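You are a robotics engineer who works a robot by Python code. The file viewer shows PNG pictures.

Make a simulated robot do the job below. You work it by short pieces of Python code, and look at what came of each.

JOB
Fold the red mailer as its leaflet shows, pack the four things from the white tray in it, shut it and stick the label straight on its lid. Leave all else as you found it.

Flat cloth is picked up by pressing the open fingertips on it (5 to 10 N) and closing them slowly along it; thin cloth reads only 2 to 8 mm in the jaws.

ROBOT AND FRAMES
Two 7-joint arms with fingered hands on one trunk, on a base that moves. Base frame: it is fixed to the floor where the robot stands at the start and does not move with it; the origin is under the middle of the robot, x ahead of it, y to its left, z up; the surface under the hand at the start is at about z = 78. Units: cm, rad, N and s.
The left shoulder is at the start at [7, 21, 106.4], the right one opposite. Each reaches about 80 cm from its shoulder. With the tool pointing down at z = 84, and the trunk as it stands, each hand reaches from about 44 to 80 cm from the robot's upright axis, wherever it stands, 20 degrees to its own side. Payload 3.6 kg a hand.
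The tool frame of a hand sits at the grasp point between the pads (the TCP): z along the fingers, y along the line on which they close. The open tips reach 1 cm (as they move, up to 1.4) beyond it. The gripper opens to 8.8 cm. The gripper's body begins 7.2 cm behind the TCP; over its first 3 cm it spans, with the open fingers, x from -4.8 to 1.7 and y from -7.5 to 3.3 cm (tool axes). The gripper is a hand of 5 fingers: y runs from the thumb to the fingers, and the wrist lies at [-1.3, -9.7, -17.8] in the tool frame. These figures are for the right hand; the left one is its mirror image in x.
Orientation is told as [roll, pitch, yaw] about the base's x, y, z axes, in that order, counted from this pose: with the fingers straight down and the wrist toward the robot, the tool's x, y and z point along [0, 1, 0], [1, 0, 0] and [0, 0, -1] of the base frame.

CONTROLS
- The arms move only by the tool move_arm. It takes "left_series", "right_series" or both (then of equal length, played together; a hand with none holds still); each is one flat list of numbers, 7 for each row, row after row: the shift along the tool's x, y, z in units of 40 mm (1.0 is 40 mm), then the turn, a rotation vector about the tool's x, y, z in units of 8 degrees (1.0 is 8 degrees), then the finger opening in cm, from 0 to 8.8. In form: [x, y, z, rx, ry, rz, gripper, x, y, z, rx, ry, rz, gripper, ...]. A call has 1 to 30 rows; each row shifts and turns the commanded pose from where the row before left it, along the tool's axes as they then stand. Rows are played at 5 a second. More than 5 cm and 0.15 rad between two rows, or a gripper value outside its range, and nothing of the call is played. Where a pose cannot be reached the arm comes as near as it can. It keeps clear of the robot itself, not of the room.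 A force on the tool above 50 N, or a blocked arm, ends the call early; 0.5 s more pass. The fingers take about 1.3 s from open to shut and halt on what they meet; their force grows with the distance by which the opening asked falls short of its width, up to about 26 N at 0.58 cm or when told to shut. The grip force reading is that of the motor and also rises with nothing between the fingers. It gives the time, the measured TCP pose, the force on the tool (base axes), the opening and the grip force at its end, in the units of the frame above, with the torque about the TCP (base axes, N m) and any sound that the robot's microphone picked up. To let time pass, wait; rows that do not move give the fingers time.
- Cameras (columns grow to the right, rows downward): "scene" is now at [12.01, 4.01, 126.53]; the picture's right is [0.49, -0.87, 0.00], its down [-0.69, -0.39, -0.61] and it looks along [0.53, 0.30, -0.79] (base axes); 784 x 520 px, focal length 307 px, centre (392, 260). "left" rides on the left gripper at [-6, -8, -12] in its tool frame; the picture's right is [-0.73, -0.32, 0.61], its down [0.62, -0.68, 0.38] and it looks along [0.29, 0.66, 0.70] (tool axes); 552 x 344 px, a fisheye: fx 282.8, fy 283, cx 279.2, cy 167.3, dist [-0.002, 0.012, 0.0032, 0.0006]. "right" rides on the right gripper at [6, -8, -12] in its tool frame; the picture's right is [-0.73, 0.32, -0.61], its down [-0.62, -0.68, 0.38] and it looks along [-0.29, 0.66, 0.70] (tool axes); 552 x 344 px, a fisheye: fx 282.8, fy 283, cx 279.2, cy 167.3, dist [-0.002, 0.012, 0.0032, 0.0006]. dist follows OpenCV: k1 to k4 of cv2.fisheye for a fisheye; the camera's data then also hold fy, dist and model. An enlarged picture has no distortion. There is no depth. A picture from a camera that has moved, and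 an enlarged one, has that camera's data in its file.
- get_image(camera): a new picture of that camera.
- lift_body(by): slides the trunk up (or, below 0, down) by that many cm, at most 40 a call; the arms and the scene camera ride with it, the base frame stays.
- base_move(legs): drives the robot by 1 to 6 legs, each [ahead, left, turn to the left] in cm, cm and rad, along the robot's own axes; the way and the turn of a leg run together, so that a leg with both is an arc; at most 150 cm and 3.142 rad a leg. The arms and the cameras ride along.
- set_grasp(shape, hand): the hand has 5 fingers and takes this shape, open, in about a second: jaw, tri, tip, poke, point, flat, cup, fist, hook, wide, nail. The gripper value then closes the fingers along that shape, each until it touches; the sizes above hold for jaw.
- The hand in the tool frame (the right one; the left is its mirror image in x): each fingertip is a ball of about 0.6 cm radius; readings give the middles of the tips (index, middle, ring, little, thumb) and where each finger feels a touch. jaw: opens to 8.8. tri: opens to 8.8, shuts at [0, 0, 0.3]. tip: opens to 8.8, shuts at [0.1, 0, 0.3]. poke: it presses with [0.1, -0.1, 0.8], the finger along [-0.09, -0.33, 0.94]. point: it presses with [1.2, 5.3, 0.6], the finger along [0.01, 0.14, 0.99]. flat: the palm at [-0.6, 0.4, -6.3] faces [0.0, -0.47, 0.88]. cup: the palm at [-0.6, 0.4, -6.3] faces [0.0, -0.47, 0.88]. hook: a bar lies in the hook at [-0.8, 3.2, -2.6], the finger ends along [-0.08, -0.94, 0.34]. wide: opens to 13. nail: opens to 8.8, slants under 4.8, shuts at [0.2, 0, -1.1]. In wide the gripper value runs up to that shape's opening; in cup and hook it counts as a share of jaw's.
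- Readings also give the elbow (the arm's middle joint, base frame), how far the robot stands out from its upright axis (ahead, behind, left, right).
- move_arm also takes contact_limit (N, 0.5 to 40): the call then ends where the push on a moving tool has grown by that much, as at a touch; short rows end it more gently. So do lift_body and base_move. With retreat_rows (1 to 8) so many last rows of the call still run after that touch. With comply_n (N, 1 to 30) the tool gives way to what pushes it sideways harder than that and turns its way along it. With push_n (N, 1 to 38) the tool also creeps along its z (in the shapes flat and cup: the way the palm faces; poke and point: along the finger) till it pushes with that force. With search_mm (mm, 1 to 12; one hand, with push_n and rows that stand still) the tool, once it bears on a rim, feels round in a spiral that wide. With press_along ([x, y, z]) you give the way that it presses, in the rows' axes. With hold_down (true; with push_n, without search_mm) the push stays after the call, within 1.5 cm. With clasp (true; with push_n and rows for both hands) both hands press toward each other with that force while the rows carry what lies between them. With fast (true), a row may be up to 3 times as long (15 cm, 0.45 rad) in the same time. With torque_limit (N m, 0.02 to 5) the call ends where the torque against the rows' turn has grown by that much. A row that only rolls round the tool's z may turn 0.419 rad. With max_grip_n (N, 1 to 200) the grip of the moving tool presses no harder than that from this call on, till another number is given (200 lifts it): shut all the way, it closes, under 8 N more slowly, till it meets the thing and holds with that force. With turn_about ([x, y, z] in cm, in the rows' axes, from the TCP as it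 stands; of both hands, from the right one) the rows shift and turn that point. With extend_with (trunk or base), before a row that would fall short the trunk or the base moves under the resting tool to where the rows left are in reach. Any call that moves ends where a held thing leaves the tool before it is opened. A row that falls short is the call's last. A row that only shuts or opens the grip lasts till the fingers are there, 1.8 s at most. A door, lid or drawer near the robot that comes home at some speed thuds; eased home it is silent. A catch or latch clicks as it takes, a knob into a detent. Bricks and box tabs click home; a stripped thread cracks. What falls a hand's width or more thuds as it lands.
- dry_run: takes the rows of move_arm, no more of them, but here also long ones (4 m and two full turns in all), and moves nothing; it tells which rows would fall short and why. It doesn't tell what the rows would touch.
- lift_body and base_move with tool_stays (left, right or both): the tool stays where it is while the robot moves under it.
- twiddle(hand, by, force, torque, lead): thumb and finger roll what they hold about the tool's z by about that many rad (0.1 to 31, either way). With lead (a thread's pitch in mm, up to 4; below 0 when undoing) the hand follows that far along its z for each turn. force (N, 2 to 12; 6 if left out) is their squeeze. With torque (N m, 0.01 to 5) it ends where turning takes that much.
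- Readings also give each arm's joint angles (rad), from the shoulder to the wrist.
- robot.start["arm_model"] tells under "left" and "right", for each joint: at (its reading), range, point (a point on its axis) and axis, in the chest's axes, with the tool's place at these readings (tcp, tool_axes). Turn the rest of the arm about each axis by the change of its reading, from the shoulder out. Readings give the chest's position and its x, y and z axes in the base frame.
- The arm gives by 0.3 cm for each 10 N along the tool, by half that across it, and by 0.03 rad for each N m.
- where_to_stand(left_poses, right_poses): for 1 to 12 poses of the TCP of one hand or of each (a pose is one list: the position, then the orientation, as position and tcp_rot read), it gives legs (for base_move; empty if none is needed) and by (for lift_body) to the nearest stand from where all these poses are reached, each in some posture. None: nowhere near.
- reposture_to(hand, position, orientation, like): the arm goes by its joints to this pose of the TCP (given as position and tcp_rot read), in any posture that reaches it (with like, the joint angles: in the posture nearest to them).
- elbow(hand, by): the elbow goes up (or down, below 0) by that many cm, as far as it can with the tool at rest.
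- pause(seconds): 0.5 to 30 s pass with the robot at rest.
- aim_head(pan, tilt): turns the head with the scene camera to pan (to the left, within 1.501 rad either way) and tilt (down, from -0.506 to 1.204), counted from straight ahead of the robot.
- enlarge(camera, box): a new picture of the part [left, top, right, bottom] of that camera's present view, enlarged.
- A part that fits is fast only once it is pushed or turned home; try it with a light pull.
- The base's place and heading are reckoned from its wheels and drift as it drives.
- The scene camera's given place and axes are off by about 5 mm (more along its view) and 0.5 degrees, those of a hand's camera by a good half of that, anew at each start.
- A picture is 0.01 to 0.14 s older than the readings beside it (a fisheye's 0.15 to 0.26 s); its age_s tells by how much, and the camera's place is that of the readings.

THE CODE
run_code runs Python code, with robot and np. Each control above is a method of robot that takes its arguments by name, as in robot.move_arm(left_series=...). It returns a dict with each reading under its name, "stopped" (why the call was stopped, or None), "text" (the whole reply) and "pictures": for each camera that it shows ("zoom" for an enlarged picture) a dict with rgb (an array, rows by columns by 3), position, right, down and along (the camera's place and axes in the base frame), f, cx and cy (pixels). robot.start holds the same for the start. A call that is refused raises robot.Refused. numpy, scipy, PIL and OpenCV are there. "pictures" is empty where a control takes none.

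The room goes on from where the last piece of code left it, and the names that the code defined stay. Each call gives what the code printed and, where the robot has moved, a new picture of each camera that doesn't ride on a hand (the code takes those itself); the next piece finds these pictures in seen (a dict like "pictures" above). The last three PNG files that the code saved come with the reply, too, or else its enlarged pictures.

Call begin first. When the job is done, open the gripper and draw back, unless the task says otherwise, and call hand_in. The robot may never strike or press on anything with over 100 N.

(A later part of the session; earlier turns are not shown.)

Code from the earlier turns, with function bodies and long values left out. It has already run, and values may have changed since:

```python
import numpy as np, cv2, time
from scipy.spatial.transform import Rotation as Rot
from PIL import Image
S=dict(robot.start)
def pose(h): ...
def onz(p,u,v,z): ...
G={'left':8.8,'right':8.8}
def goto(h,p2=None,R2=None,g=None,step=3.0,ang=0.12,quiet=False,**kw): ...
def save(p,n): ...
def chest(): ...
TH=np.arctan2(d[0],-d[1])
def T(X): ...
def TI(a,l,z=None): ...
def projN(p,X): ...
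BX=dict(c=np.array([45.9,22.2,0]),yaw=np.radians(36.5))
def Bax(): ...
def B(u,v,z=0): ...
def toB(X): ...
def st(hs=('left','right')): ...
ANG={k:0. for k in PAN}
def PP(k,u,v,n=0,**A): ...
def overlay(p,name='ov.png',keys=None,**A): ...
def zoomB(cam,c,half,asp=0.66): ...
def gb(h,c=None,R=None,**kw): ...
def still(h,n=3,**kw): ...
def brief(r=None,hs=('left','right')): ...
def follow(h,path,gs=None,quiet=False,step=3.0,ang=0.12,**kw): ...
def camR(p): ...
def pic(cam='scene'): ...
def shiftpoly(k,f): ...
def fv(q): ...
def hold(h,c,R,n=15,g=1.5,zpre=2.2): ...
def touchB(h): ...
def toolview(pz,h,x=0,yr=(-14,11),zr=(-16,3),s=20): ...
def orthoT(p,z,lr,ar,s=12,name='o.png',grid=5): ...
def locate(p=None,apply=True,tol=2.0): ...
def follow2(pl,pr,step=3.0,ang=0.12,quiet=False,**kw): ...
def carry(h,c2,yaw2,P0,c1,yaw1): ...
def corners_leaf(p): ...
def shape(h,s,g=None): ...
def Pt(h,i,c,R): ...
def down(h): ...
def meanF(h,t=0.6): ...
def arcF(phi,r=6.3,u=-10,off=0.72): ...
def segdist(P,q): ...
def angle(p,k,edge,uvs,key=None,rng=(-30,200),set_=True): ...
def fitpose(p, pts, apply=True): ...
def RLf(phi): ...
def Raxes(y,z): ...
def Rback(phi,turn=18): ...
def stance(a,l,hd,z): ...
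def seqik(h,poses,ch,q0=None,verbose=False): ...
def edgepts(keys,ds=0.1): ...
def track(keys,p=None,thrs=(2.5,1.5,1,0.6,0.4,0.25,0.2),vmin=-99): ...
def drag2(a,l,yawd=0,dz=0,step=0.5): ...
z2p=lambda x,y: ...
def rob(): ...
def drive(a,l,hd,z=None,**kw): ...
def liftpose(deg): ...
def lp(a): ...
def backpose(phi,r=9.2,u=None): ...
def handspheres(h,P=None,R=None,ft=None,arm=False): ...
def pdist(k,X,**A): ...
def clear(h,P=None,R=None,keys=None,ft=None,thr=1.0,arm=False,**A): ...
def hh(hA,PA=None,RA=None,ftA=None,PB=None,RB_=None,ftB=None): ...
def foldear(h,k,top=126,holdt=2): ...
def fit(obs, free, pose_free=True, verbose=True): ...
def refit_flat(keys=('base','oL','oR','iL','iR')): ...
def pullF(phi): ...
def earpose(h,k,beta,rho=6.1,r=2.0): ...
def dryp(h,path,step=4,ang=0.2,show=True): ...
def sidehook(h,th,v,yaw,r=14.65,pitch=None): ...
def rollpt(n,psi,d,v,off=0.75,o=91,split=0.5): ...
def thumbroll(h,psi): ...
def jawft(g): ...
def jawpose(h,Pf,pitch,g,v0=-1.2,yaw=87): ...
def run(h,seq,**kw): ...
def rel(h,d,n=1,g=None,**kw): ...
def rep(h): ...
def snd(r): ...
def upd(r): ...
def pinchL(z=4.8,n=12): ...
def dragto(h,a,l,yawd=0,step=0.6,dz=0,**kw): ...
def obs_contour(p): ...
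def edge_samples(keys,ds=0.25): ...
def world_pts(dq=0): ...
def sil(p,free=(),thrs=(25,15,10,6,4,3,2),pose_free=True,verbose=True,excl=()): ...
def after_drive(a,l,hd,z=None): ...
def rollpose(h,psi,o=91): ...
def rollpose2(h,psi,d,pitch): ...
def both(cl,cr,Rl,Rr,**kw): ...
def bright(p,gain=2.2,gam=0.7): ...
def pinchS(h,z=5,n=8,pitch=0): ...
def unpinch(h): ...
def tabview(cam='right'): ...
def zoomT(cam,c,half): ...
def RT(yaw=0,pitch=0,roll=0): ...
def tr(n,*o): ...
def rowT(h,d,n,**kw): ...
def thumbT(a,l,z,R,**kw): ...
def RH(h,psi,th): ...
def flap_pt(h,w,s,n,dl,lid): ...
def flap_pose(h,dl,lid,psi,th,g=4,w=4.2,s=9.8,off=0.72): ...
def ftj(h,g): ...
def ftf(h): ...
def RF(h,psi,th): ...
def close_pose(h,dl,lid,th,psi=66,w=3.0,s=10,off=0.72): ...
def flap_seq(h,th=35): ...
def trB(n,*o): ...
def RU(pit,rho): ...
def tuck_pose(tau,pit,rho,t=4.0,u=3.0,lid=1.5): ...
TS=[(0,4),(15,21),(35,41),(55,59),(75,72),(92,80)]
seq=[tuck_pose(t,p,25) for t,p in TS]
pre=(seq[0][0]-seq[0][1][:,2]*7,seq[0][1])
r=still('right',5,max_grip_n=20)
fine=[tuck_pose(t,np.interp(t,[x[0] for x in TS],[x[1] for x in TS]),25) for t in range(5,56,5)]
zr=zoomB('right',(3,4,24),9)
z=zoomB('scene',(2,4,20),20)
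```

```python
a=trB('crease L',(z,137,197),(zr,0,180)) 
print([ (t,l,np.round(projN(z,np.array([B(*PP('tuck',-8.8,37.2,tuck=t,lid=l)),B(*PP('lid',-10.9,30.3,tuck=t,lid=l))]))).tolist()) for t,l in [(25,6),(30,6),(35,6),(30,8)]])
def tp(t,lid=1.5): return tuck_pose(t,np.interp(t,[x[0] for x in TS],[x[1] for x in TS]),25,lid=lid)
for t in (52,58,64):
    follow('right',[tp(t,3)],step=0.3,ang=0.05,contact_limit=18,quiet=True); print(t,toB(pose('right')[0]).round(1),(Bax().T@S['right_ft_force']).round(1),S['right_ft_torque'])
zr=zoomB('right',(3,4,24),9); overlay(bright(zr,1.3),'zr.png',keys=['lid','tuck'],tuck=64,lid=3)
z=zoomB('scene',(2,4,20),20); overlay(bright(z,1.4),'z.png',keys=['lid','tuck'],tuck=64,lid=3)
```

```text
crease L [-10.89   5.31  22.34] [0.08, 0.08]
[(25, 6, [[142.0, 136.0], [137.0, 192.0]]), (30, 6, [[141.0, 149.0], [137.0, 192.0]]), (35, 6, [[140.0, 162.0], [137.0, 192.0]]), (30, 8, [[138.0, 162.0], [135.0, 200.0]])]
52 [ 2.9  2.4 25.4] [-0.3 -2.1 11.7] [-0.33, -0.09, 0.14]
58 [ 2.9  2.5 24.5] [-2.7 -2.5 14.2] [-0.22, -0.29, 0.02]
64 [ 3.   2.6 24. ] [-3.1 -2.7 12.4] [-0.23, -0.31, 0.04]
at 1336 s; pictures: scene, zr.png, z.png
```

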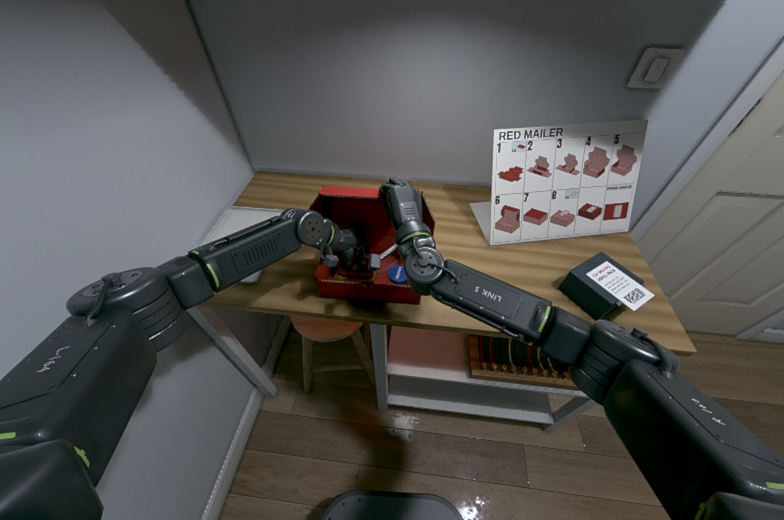

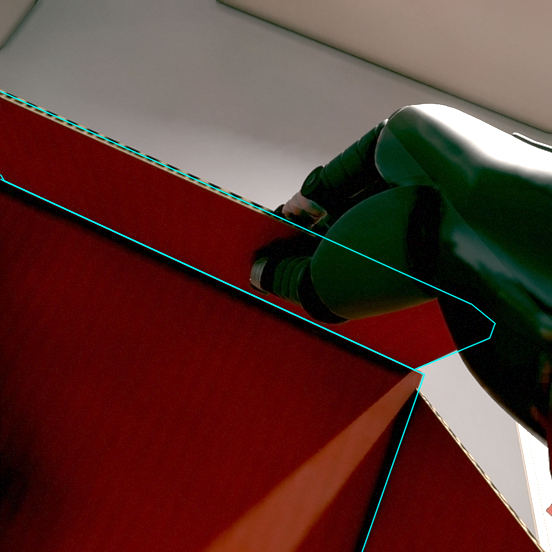

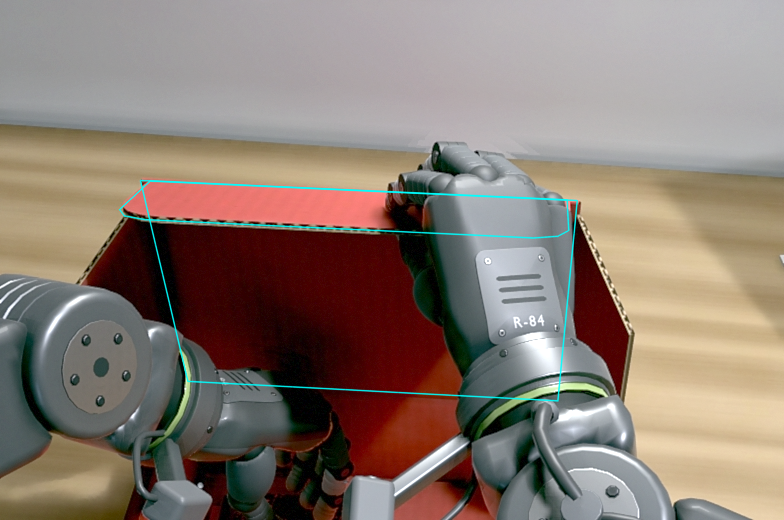

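```python
r=still('right',3,max_grip_n=9); print((Bax().T@S['right_ft_force']).round(1))
for t in (72,80,88):
    follow('right',[tp(t,3)],step=0.3,ang=0.05,contact_limit=14,quiet=True); print(t,toB(pose('right')[0]).round(1),(Bax().T@S['right_ft_force']).round(1),S['right_ft_torque'])
zr=zoomB('right',(3,4,23),9); overlay(bright(zr,1.3),'zr.png',keys=['lid','tuck'],tuck=88,lid=3)
z=zoomB('scene',(2,4,20),20); overlay(bright(z,1.4),'z.png',keys=['lid','tuck'],tuck=88,lid=3)
```

```text
[-4.9 -2.1  9.8]
72 [ 2.9  2.3 23.5] [-4.8 -1.6  9.5] [-0.19, -0.22, -0.03]
80 [ 3.   2.1 23. ] [-4.9 -0.3  8.8] [-0.23, -0.22, -0.02]
88 [ 2.9  2.1 22.7] [-5.1 -0.5  9.4] [-0.26, -0.27, -0.06]
at 1340 s; pictures: scene, zr.png, z.png
```

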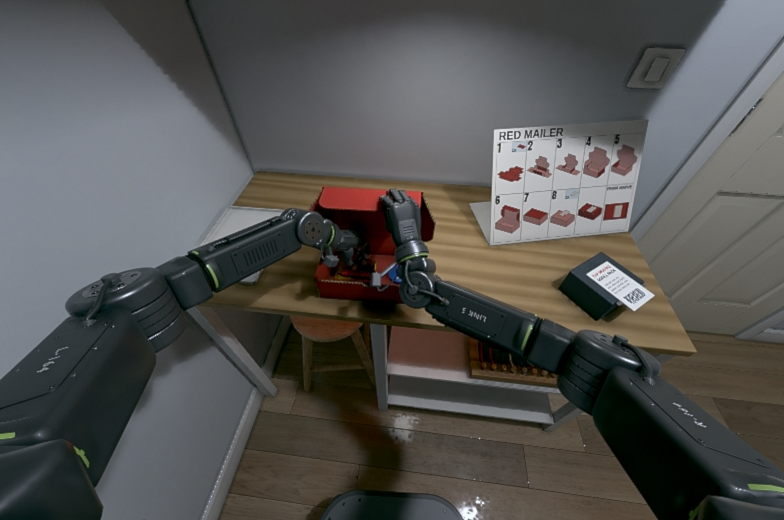

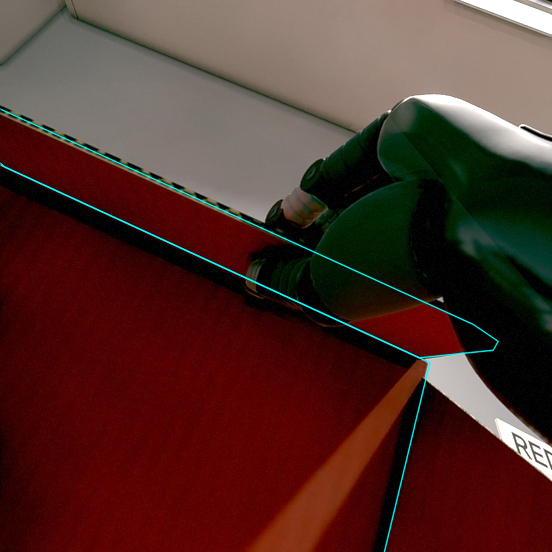

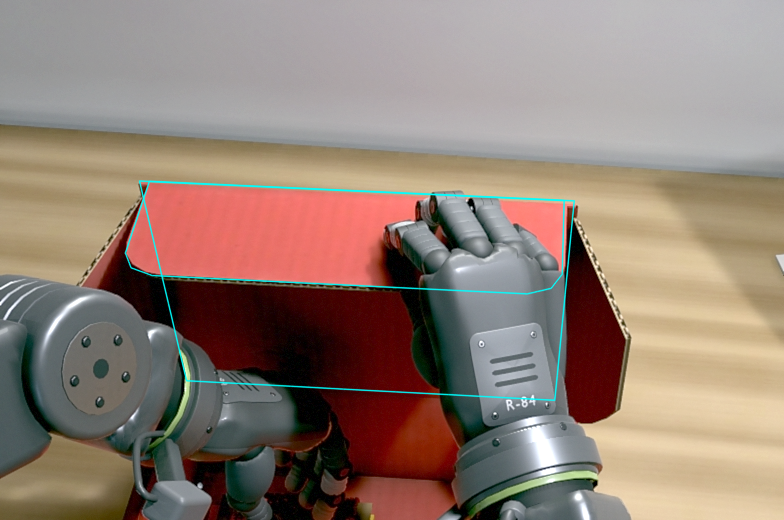

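```python
follow('right',[tp(92,3)],step=0.3,ang=0.05,contact_limit=14,quiet=True)
G['right']=3.0
follow('right',[tp(80,2),tp(68,2)],step=0.4,ang=0.06,quiet=True,max_grip_n=200)
still('right',2)
P,R=pose('right'); goto('right',P-R[:,2]*8,R,contact_limit=4,step=1.0)
gb('right',(20,-12,26),RU(45,35),quiet=True)
ANG.update(tuck=60,lid=2)
z=zoomB('scene',(0,2,15),28); overlay(bright(z,1.4),'z.png',keys=['lid','tuck','dR','dL'])
R=pose('left')[1]
for c in [(-3.5,0,7),(-3.5,-1.5,10),(-4,-5,13),(-8,-10,15)]: print(c,clear('left',B(*c),R,thr=2))
```

```text
left_still pressing with : 14
    left_touch : [None, None, None, None, [-0.28, -1.69, 1.06]]
R B [ 6.86 -3.97 26.39] yaw,pitch,roll [ -1.7 -66.5  27. ] F(B) [-0.7  0.  -0.2] w 3.05 q [ 0.8   0.52 -1.25  1.87 -0.94 -0.89  1.87] elbowT [ 16. -42. 101.]
(-3.5, 0, 7) {'f3:lid': 1.8, 'wrist:tuck': 2.0}
(-3.5, -1.5, 10) {}
(-4, -5, 13) {}
(-8, -10, 15) {}
at 1349 s; pictures: scene, z.png
```

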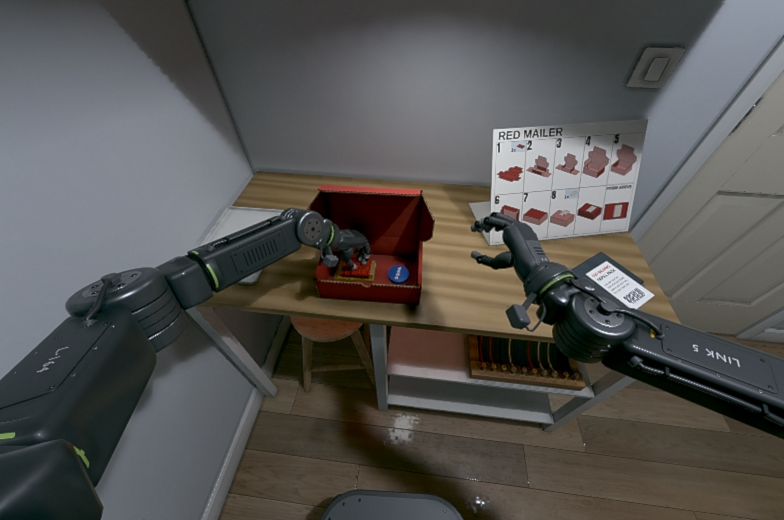

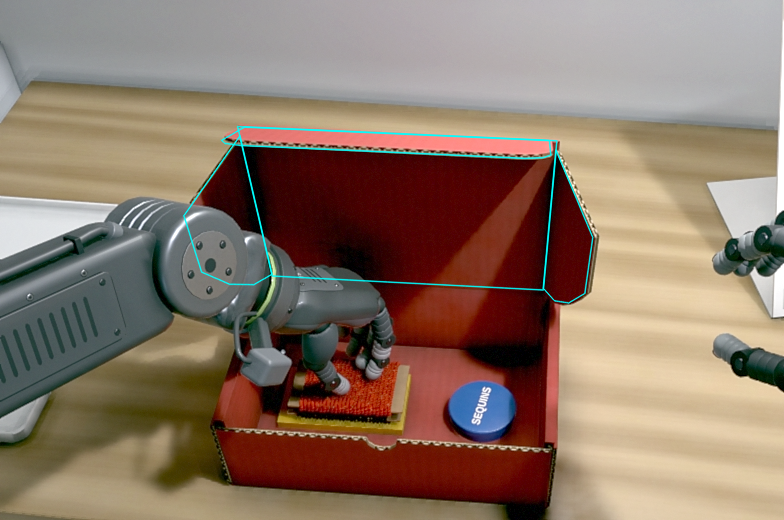

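```python
rel('left',(0,0,1.5),2,1.5,contact_limit=20)
R=pose('left')[1]
follow('left',[(B(-3.5,-1.5,9),R),(B(-4,-4.5,12.5),R),(B(-10,-11,15),R),(B(-20,-14,20),R)],step=1.5,contact_limit=4)
shape('left','flat'); shape('right','flat')
z=zoomB('scene',(0,2,12),26); overlay(bright(z,1.5),'z.png')
save(bright(z,1.5),'z0.png')
print(S['left_fingertips'],S['right_fingertips'],st())
```

```text
L B [-19.92 -13.85  20.1 ] yaw,pitch,roll [-45.3  -2.9  -2.9] F(B) [-0.4  0.8  0.2] w 1.5 q [ 1.17  1.32 -1.24  1.89  1.72 -0.89 -0.35] elbowT [ -0.  41. 116.]
L B [-19.92 -13.86  20.12] yaw,pitch,roll [-45.3  -2.9  -2.9] F(B) [ 1.  -0.3  0.7] w 8.07 q [ 1.17  1.32 -1.24  1.89  1.72 -0.89 -0.35] elbowT [ -0.  41. 116.]
R B [ 19.99 -11.7   26.04] yaw,pitch,roll [ -0.  -44.7  34.7] F(B) [-0.5  0.3  0. ] w 0.02 q [ 0.75  1.14 -1.16  2.33 -0.44 -0.68  1.99] elbowT [  8. -56. 109.]
[[-0.98, 8.07, -2.06], [0.99, 8.93, -1.69], [2.85, 8.17, -2.09], [4.61, 6.28, -2.99], [-3.33, 4.76, -3.88]] [[0.93, 7.73, -1.7], [-0.91, 8.34, -0.98], [-2.69, 7.62, -1.42], [-4.51, 5.97, -2.73], [4.04, 4.45, -3.92]] None
at 1364 s; pictures: scene, z.png, z0.png
```

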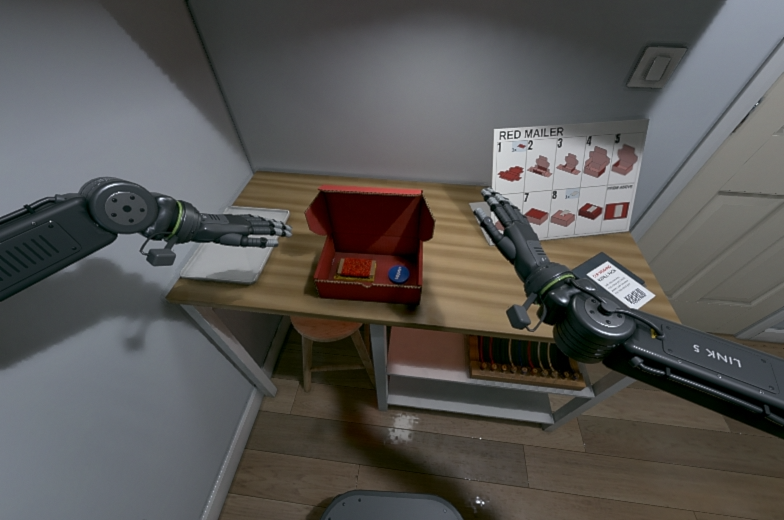

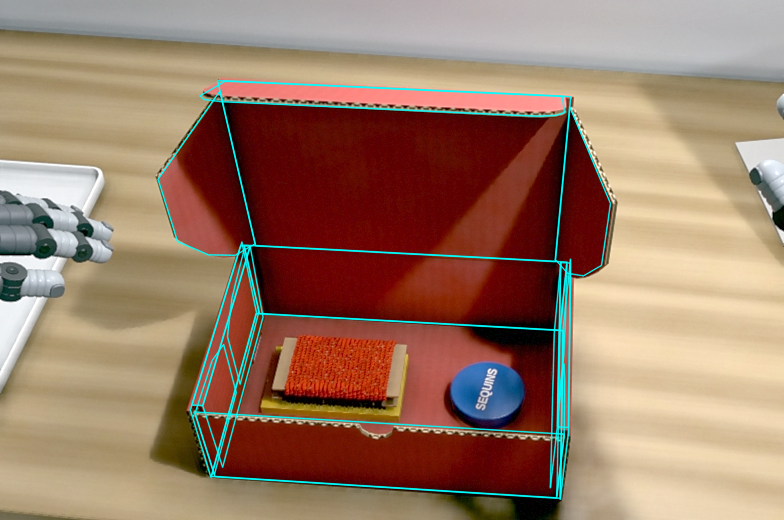

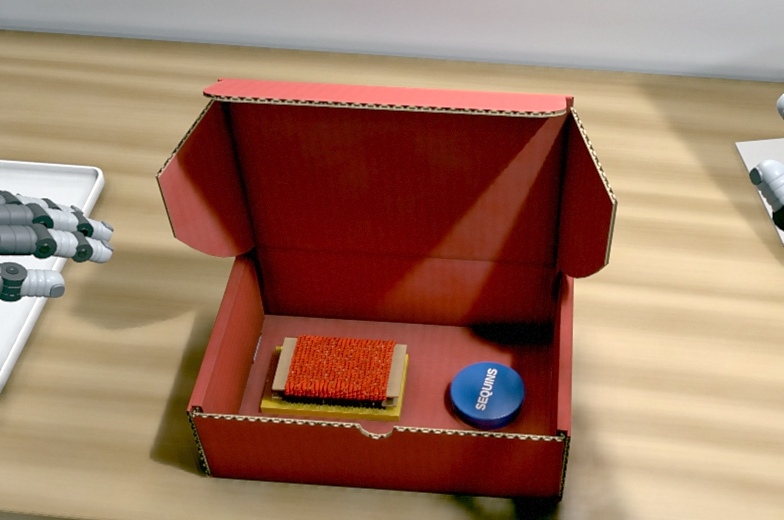

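```python
ANG.update(dR=63,dL=64,tuck=58,lid=2)
def cp(h,lid,dl=92,out=0,dv=0):
    th=np.interp(lid,[2,50],[36,0]); P,R=close_pose(h,dl,lid,th,psi=69,w=3.0,s=10.0)
    return P+Bax()@[(-out if h=='left' else out),dv,0],R
for h in('left','right'):
    P,R=cp(h,2,out=5,dv=0.5); pre=(P+Bax()@[(-2 if h=='left' else 2),-5,3],R)
    path=[pre,(P,R)]+[cp(h,l) for l in (2,15,30,48)]
    print(h,dryp(h,path)); seqik(h,path,chest(),q0=S[h+'_joint angles'],verbose=True)
    print(clear(h,P,R,ft=ftf(h),thr=2))
    for l in (2,25,48): print(l,clear(h,*cp(h,l),ft=ftf(h),thr=1.0,dL=92,dR=92,lid=l))
print([hh('left',*cp('left',l),ftf('left'),*cp('right',l),ftf('right')) for l in (2,25,48)])
```

```text
20 every row is in reach
left True
   [ 1.12  1.27 -1.3   1.88  1.57 -0.42  1.74] 0.0 0.63 [  1.  40. 115.]
   [ 1.06  1.07 -1.24  1.66  1.56 -0.44  1.67] 0.0 0.85 [  6.  38. 112.]
   [ 1.03  0.99 -1.21  1.75  1.22 -0.48  2.  ] 0.0 0.77 [  7.  37. 111.]
   [ 0.69  1.   -0.95  1.86  0.89 -0.36  2.07] 0.0 0.66 [  3.  37. 107.]
   [ 0.32  0.91 -0.68  1.87  0.65 -0.18  1.96] 0.0 0.64 [ -1.  35. 101.]
   [ 0.14  0.79 -0.62  1.72  0.53  0.17  1.78] 0.0 0.79 [-4. 32. 98.]
{}
2 {'f0:dL': 0.9, 'tip0:dL': 0.3, 'f1:dL': 0.6, 'tip1:dL': 0.0, 'f2:dL': 0.8, 'tip2:dL': 0.2, 'tip3:dL': 0.9}
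25 {'f0:dL': 0.9, 'tip0:dL': 0.3, 'f1:dL': 0.6, 'tip1:dL': 0.0, 'f2:dL': 0.8, 'tip2:dL': 0.2, 'tip3:dL': 0.9}
48 {'f0:dL': 0.9, 'tip0:dL': 0.3, 'f1:dL': 0.6, 'tip1:dL': 0.0, 'f2:dL': 0.8, 'tip2:dL': 0.2, 'f3:oL': 0.1, 'f3:sL': 0.1, 'f3:eFL': 0.5, 'f3:iL': 0.6, 'tip3:eFL': 0.4, 'tip3:oL': 0.0, 'tip3:sL': -0.1, 'tip3:iL': 0.1, 'tip3:dL': 0.9}
17 every row is in reach
right True
   [ 0.64  0.69 -0.68  2.05  0.71 -0.99  2.25] 0.0 0.43 [ 12. -48. 101.]
   [ 0.65  0.51 -0.66  1.8   0.7  -0.93  2.08] 0.0 0.48 [ 14. -43.  99.]
   [ 0.64  0.35 -0.66  1.78  0.55 -1.01  2.1 ] 0.0 0.41 [ 15. -38.  97.]
   [ 0.42  0.31 -0.58  1.88  0.37 -0.86  1.98] 0.0 0.56 [  9. -37.  93.]
   [ 0.2   0.26 -0.53  1.89  0.22 -0.57  1.83] 0.0 0.62 [  4. -37.  91.]
   [ 0.06  0.23 -0.52  1.74  0.14 -0.13  1.67] 0.0 0.63 [ -1. -36.  90.]
{}
2 {'f0:dR': 0.9, 'tip0:dR': 0.3, 'f1:dR': 0.6, 'tip1:dR': 0.0, 'f2:dR': 0.8, 'tip2:dR': 0.2, 'tip3:dR': 0.9}
25 {'f0:dR': 0.9, 'tip0:dR': 0.3, 'f1:dR': 0.6, 'tip1:dR': 0.0, 'f2:dR': 0.8, 'tip2:dR': 0.2, 'tip3:dR': 0.9}
48 {'f0:dR': 0.9, 'tip0:dR': 0.3, 'f1:dR': 0.6, 'tip1:dR': 0.0, 'f2:dR': 0.8, 'tip2:dR': 0.2, 'f3:oR': 0.1, 'f3:sR': 0.1, 'f3:eFR': 0.5, 'f3:iR': 0.6, 'tip3:eFR': 0.4, 'tip3:oR': 0.0, 'tip3:sR': -0.1, 'tip3:iR': 0.1, 'tip3:dR': 0.9}
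[(21.8, 'tip1', 'tip1'), (21.8, 'tip1', 'tip1'), (21.8, 'tip1', 'tip1')]
at 1364 s; pictures: scene
```

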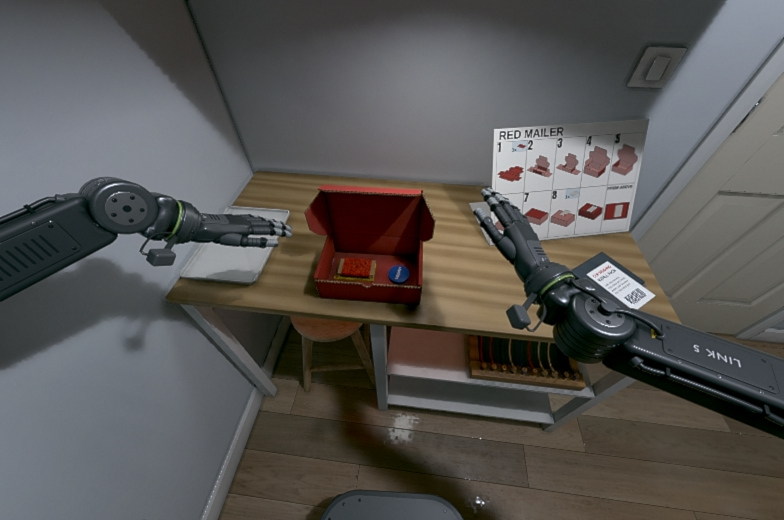

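```python
def cp(h,lid,dl=92,out=0,dv=0):
    th=np.interp(lid,[2,50],[45,16]); P,R=close_pose(h,dl,lid,th,psi=68,w=3.2,s=10.2)
    return P+Bax()@[(-out if h=='left' else out),dv,0],R
for h in('left','right'):
    P,R=cp(h,2,out=5,dv=0.5); pre=(P+Bax()@[(-2 if h=='left' else 2),-5,3],R)
    path=[pre,(P,R)]+[cp(h,l) for l in (2,15,30,48)]
    ok=dryp(h,path); print(48,clear(h,*cp(h,48),ft=ftf(h),thr=1.0,dL=92,dR=92,lid=48))
    if ok: follow(h,path[:2],contact_limit=4)
print(S['left_fingertips'],S['right_fingertips'])
z=zoomB('scene',(0,2,13),28); overlay(bright(z,1.5),'z.png',keys=['lid','tuck','dR','dL'])
za=zoomB('right',(-11.3,0,1),7); zb=zoomB('left',(11.3,0,1),7)
Image.fromarray(np.hstack([bright(za,1.8)['rgb'],bright(zb,2.8)['rgb']])).save('t.png')
Image.fromarray(np.hstack([pic('left')['rgb'],pic('right')['rgb']])).save('h.png')
```

```text
19 every row is in reach
48 {'f0:dL': 0.8, 'tip0:dL': 0.2, 'f1:dL': 0.6, 'tip1:dL': 0.0, 'f2:dL': 0.7, 'tip2:dL': 0.2, 'tip3:oL': 1.0, 'tip3:sL': 0.9, 'tip3:iL': 1.0, 'tip3:dL': 0.9}
L B [-12.01  -0.7   23.52] yaw,pitch,roll [ 29.2  41.2 -69.8] F(B) [ 0.3 -0.6  0.5] w 8.07 q [ 1.29  1.05 -1.42  1.62  1.67 -0.58  1.74] elbowT [  7.  38. 115.]
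17 every row is in reach
48 {'f0:dR': 0.8, 'tip0:dR': 0.2, 'f1:dR': 0.6, 'tip1:dR': 0.0, 'f2:dR': 0.7, 'tip2:dR': 0.2, 'tip3:oR': 1.0, 'tip3:sR': 0.9, 'tip3:iR': 1.0, 'tip3:dR': 0.9}
R B [11.98 -0.89 23.84] yaw,pitch,roll [-29.3  40.7  69.6] F(B) [-0.1  0.4 -0.4] w 0.02 q [ 1.01  0.67 -1.04  1.76  0.92 -0.9   2.35] elbowT [ 18. -46. 107.]
[[-0.98, 8.07, -2.06], [0.99, 8.93, -1.69], [2.85, 8.17, -2.09], [4.61, 6.28, -2.99], [-3.33, 4.76, -3.88]] [[1.01, 7.79, -1.7], [-0.89, 8.95, -1.66], [-2.7, 8.13, -2.03], [-4.55, 6.41, -3.03], [3.39, 4.69, -3.86]]
at 1379 s; pictures: scene, z.png, t.png, h.png
```

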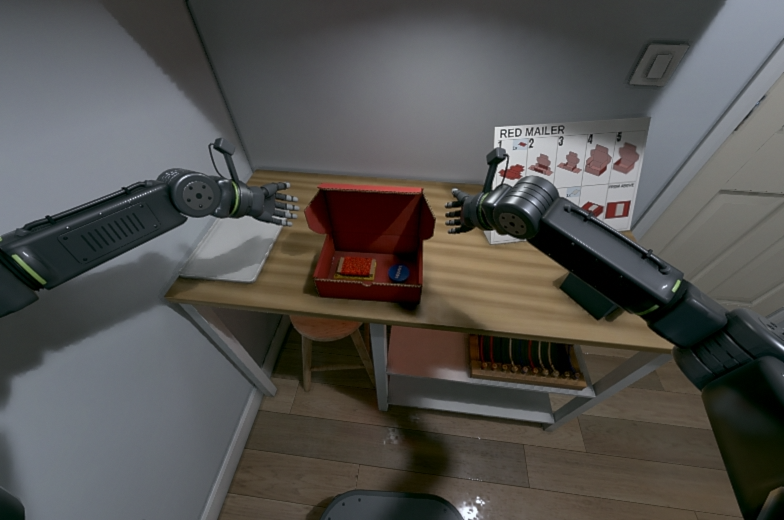

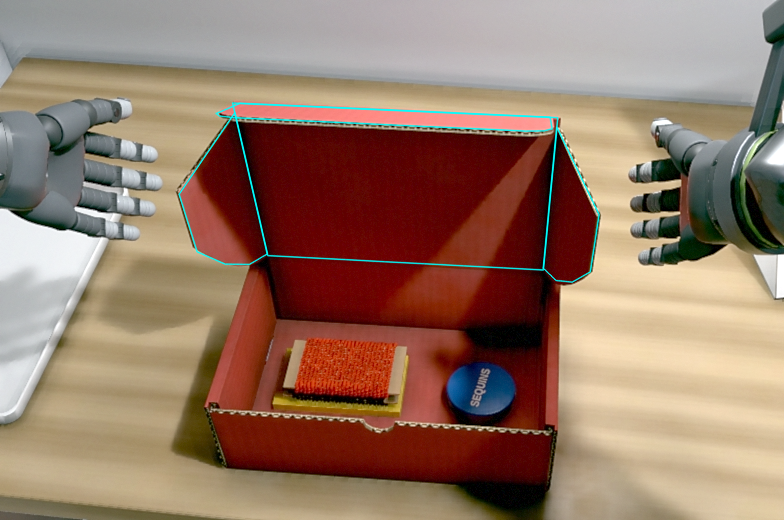

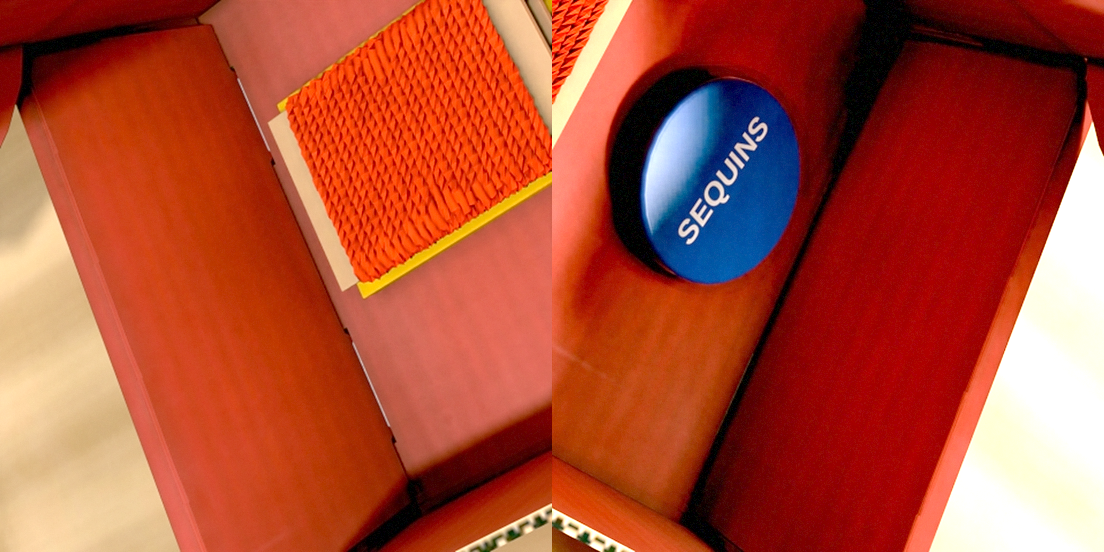

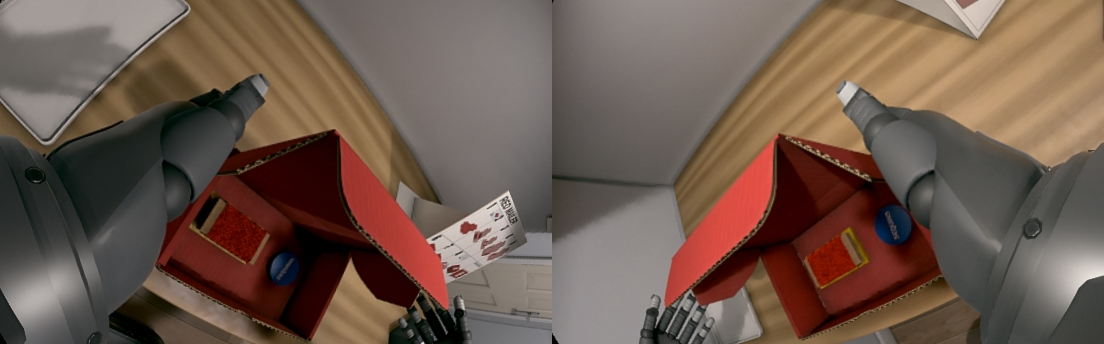

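```python
FLAT=np.array([[0.99,8.0,-1.95],[-0.92,8.93,-1.67],[-2.77,8.15,-2.06],[-4.57,6.35,-3.0],[3.36,4.72,-3.87]])
def c2(lid,out=0,dv=0,**kw): return follow2([cp('left',lid,out=out,dv=dv)],[cp('right',lid,out=out,dv=dv)],**kw)
c2(2,2.6,0.5,step=0.8,contact_limit=5,quiet=True)
c2(2,1.2,0.15,step=0.3,contact_limit=7,quiet=True)
c2(2,0.2,0.0,step=0.25,contact_limit=7)
print(touchB('left'),touchB('right'))
z=zoomB('scene',(0,2,13),24); overlay(bright(z,1.6),'z.png',keys=['lid','tuck','dR','dL'],dL=90,dR=90); save(bright(z,1.6),'z0.png')
```

```text
left_touch : [None, None, [2.77, 8.04, -1.59], None, None]
    right_touch : [[1.05, 7.85, -1.51], [-0.86, 8.6, -1.28], None, None, None]
L B [-6.83 -1.4  23.55] yaw,pitch,roll [ 30.   40.7 -69.6] F(B) [-1.2 -0.4  1. ] w 8.07 q [ 1.31  0.99 -1.45  1.72  1.39 -0.57  2.07] elbowT [  9.  37. 114.]
R B [ 7.   -1.08 23.59] yaw,pitch,roll [-30.1  40.9  69.4] F(B) [ 0.6 -0.4  1.1] w 0.02 q [ 1.01  0.53 -1.05  1.73  0.79 -0.96  2.45] elbowT [ 19. -42. 106.]
[None, None, array([-11.34,   1.5 ,  16.76]), None, None] [array([11.37,  4.39, 19.59]), array([11.44,  3.59, 17.69]), None, None, None]
at 1386 s; pictures: scene, z.png, z0.png
```

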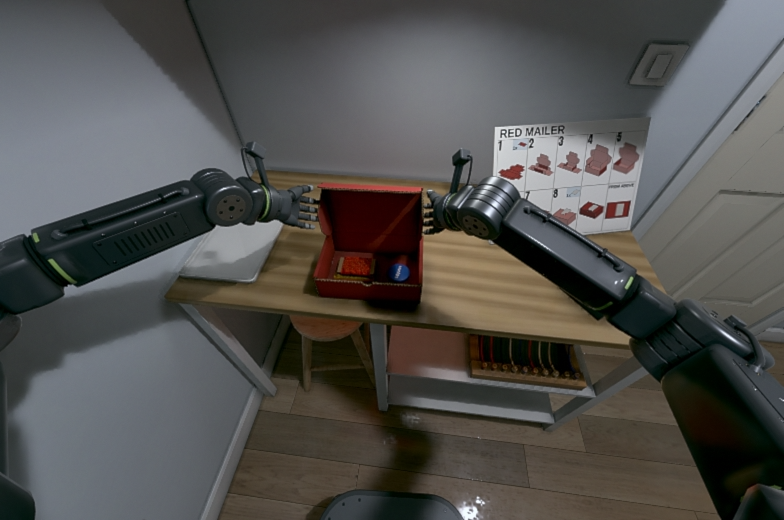

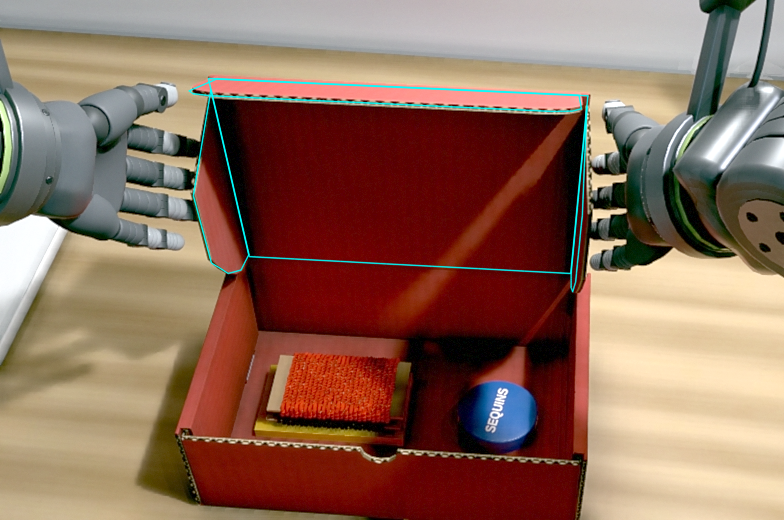

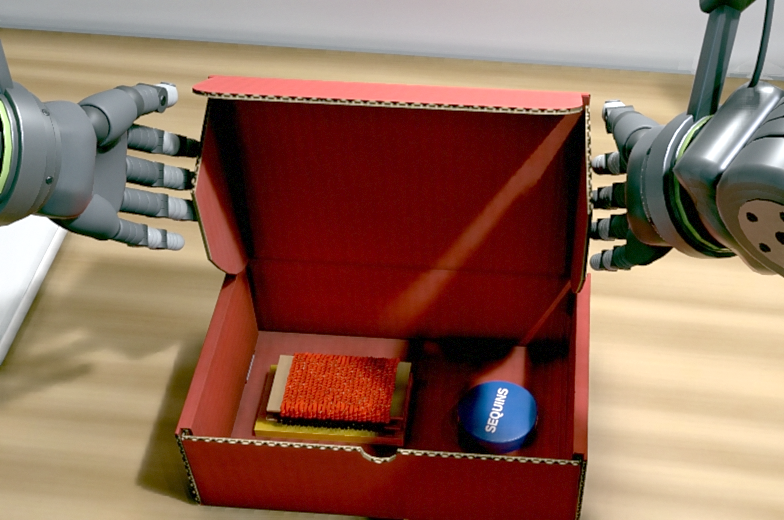

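```python
OUT=-0.15
c2(2,OUT,step=0.2,contact_limit=7,quiet=True)
r=upd(robot.pause(seconds=0.8)); print([(Bax().T@S[h+'_mean force']).round(1) for h in('left','right')])
def c2seq(ls,**kw): return follow2([cp('left',l,out=OUT) for l in ls],[cp('right',l,out=OUT) for l in ls],step=0.5,ang=0.05,contact_limit=8,**kw)
c2seq([5,8,11,14])
print(touchB('left'),touchB('right'))
z=zoomB('scene',(0,2,13),24); overlay(bright(z,1.6),'z.png',dL=92,dR=92,lid=14)
```

```text
[array([-2. ,  0.1, -0.1]), array([ 1.8, -0.1, -0.4])]
    left_touch : [[-1.11, 7.9, -1.57], [0.84, 8.66, -1.15], None, None, None]
    right_touch : [[1.03, 7.94, -1.43], [-0.82, 8.67, -1.17], None, None, None]
L B [-6.68 -4.06 21.89] yaw,pitch,roll [ 27.1  34.1 -73.7] F(B) [-1.9  1.4  0. ] w 8.03 q [ 1.19  1.06 -1.43  1.86  1.06 -0.44  2.26] elbowT [  7.  38. 113.]
R B [ 6.53 -4.1  21.98] yaw,pitch,roll [-26.8  34.6  74. ] F(B) [2.6 0.1 0.7] w 0.0 q [ 0.89  0.57 -1.06  1.87  0.54 -0.9   2.54] elbowT [ 17. -43. 103.]
[array([-11.1 ,   1.97,  18.7 ]), array([-11.01,   1.47,  16.63]), None, None, None] [array([10.81,  1.95, 18.61]), array([10.84,  1.43, 16.67]), None, None, None]
at 1390 s; pictures: scene, z.png
```

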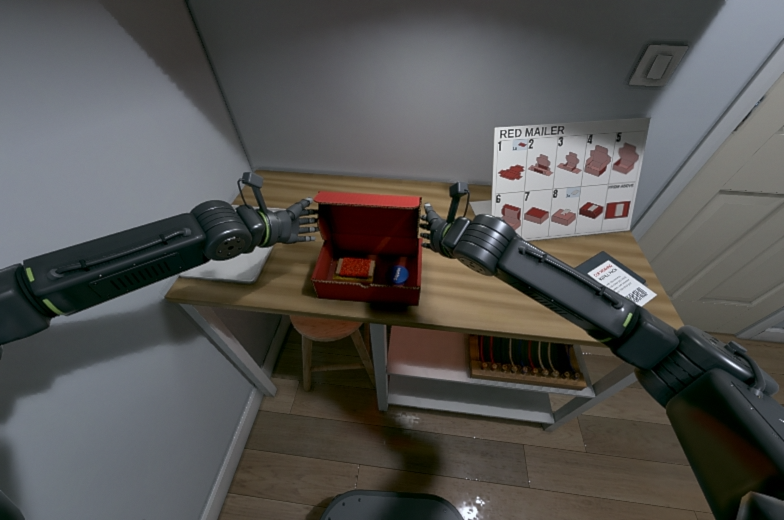

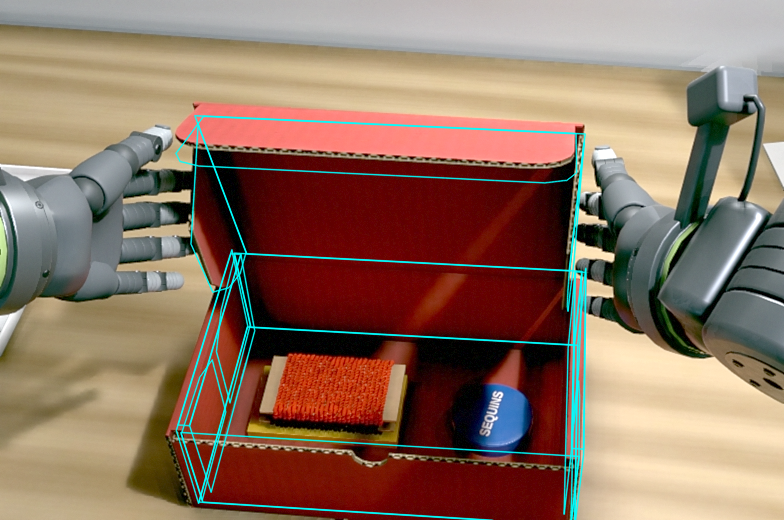

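```python
def cpz(h,l,dz): P,R=cp(h,l,out=OUT); return P+[0,0,dz],R
def c2seq(ls,dz=0,**kw): return follow2([cpz('left',l,dz) for l in ls],[cpz('right',l,dz) for l in ls],step=0.5,ang=0.05,contact_limit=8,**kw)
c2seq([16,19,22,25],dz=-0.4)
print(touchB('left'),touchB('right'))
z=zoomB('scene',(0,0,11),24); overlay(bright(z,1.6),'z.png',dL=92,dR=92,lid=25); save(bright(z,1.8),'z0.png')
Image.fromarray(np.hstack([bright(pic('left'),1.4)['rgb'],bright(pic('right'),1.4)['rgb']])).save('h.png')
```

```text
left_touch : [[-0.98, 7.93, -1.63], [0.85, 8.78, -1.16], None, None, None]
    right_touch : [[1.0, 7.84, -1.39], [-0.77, 8.63, -0.98], None, None, None]
L B [-6.27 -6.08 19.84] yaw,pitch,roll [ 25.4  28.9 -77.5] F(B) [-1.5  1.5 -0.1] w 0.01 q [ 0.96  1.08 -1.29  1.93  0.69 -0.36  2.47] elbowT [  4.  38. 110.]
R B [ 6.32 -6.16 19.69] yaw,pitch,roll [-25.4  28.8  77.2] F(B) [1.3 1.2 1.7] w 0.0 q [ 0.77  0.59 -1.07  1.93  0.3  -0.83  2.6 ] elbowT [ 15. -44. 101.]
[array([-10.76,   0.17,  17.15]), array([-10.63,   0.04,  15.09]), None, None, None] [array([10.56,  0.12, 17.04]), array([10.47, -0.04, 15.06]), None, None, None]
at 1392 s; pictures: scene, z.png, z0.png, h.png
```

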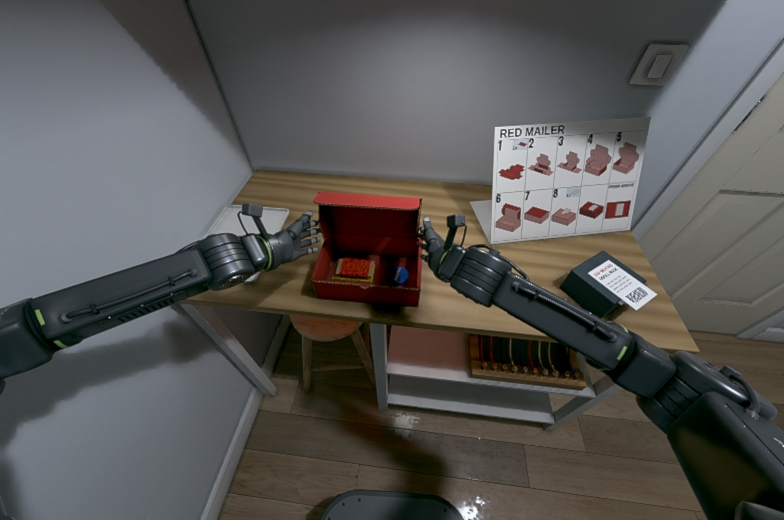

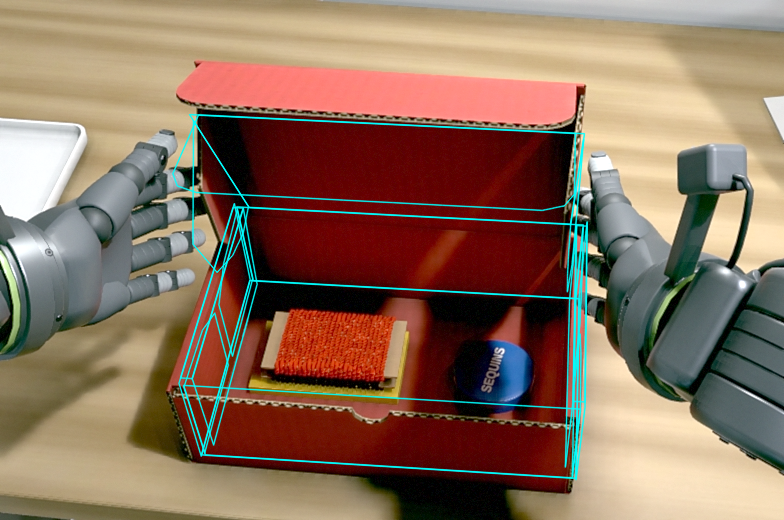

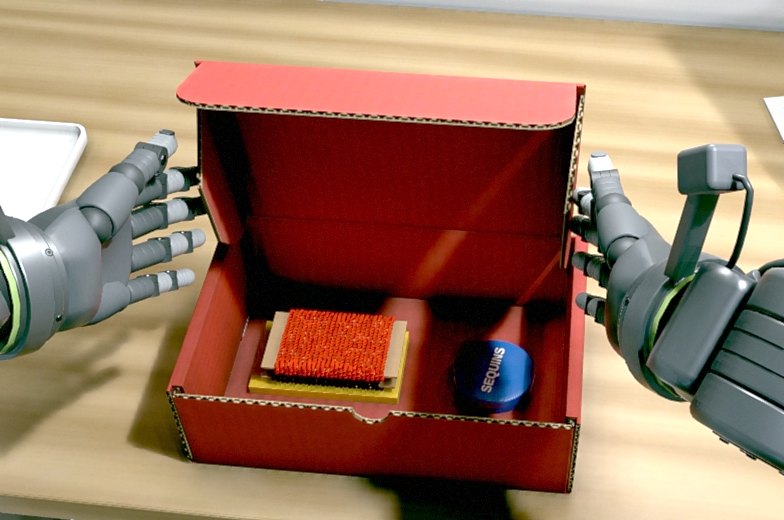

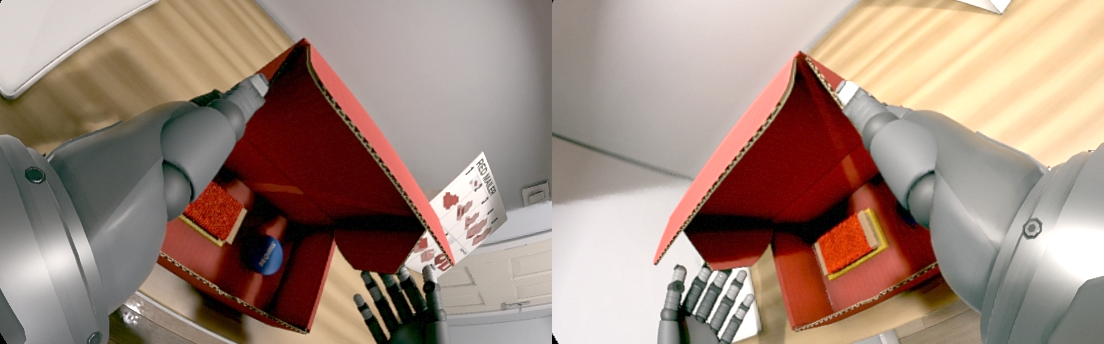

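```python
follow2([cp('left',18,out=2.0),cp('left',8,out=5)],[cp('right',18,out=2.0),cp('right',8,out=5)],step=0.7)
z=zoomB('scene',(0,0,12),26); save(bright(z,1.8),'z0.png')
zl=zoomB('left',(2,0,13),17); zr=zoomB('right',(-2,0,13),17)
Image.fromarray(np.hstack([bright(zl,1.5)['rgb'],bright(zr,1.5)['rgb']])).save('h.png')
```

```text
L B [-11.54  -2.53  22.88] yaw,pitch,roll [ 28.1  37.9 -71.8] F(B) [0.6 0.  0.6] w 8.06 q [ 1.35  1.11 -1.56  1.73  1.57 -0.44  1.84] elbowT [  6.  38. 116.]
R B [11.71 -2.71 22.78] yaw,pitch,roll [-28.   37.6  71.9] F(B) [-0.3  0.   0.3] w 0.0 q [ 0.96  0.71 -1.07  1.85  0.78 -0.84  2.44] elbowT [ 17. -47. 106.]
at 1395 s; pictures: scene, z0.png, h.png
```

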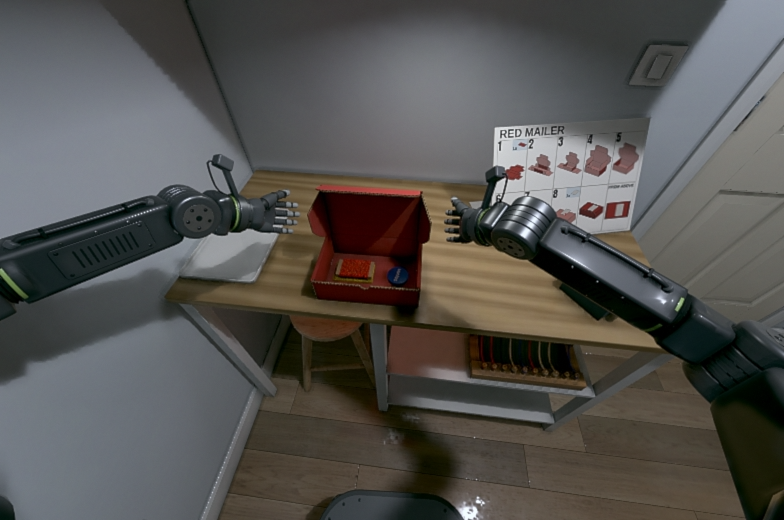

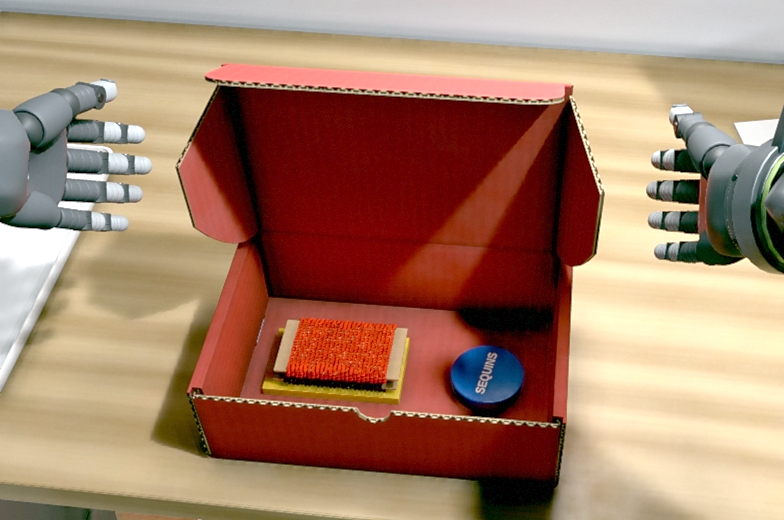

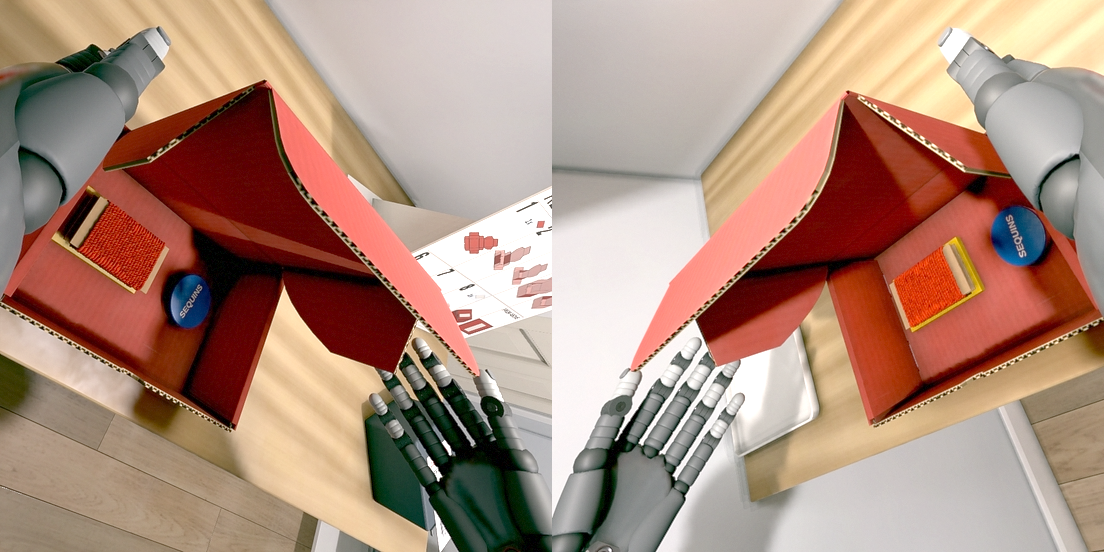

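```python
def setbox(p,FL,FR):
    a=onz(p,*FL,78.1); b=onz(p,*FR,78.1); d=b-a; print('front edge len',np.linalg.norm(d).round(2))
    BX['yaw']=np.arctan2(d[1],d[0])+np.pi/2; m=(a+b)/2; m[2]=0; BX['c']=m+Bax()[:,1]*7.75; print('box T',T(BX['c'])[:2].round(2),np.degrees(BX['yaw']-TH).round(1))
setbox(z,(210,457),(556,485))
trB('lid TL',(z,221,65),(zl,266,81)); trB('lid TR',(z,573,87),(zr,297,92))
trB('dL tip top',(z,177,167),(zr,164,366)); trB('dR tip top',(z,603,193),(zl,393,374))
trB('dL tip low',(z,193,227),(zr,247,325)); trB('dR tip low',(z,594,258),(zl,331,352))
trB('F TL',(z,190,394),(zr,321,426)); trB('F TR',(z,563,425),(zl,232,431))
```

```text
front edge len 24.11
box T [47.19  2.01] 1.2
lid TL [-10.81   6.51  22.95] [0.24, 0.24]
lid TR [11.09  6.58 22.53] [0.04, 0.04]
dL tip top [-12.77   0.62  19.21] [0.01, 0.01]
dR tip top [13.31  0.58 19.39] [0.06, 0.06]
dL tip low [-13.6    2.58  11.48] [0.57, 0.57]
dR tip low [13.34  0.78 13.96] [0.24, 0.24]
F TL [-11.87  -8.02   7.53] [0.09, 0.09]
F TR [12.06 -8.12  7.68] [0.08, 0.08]
at 1395 s; pictures: none, as the robot has not moved
```

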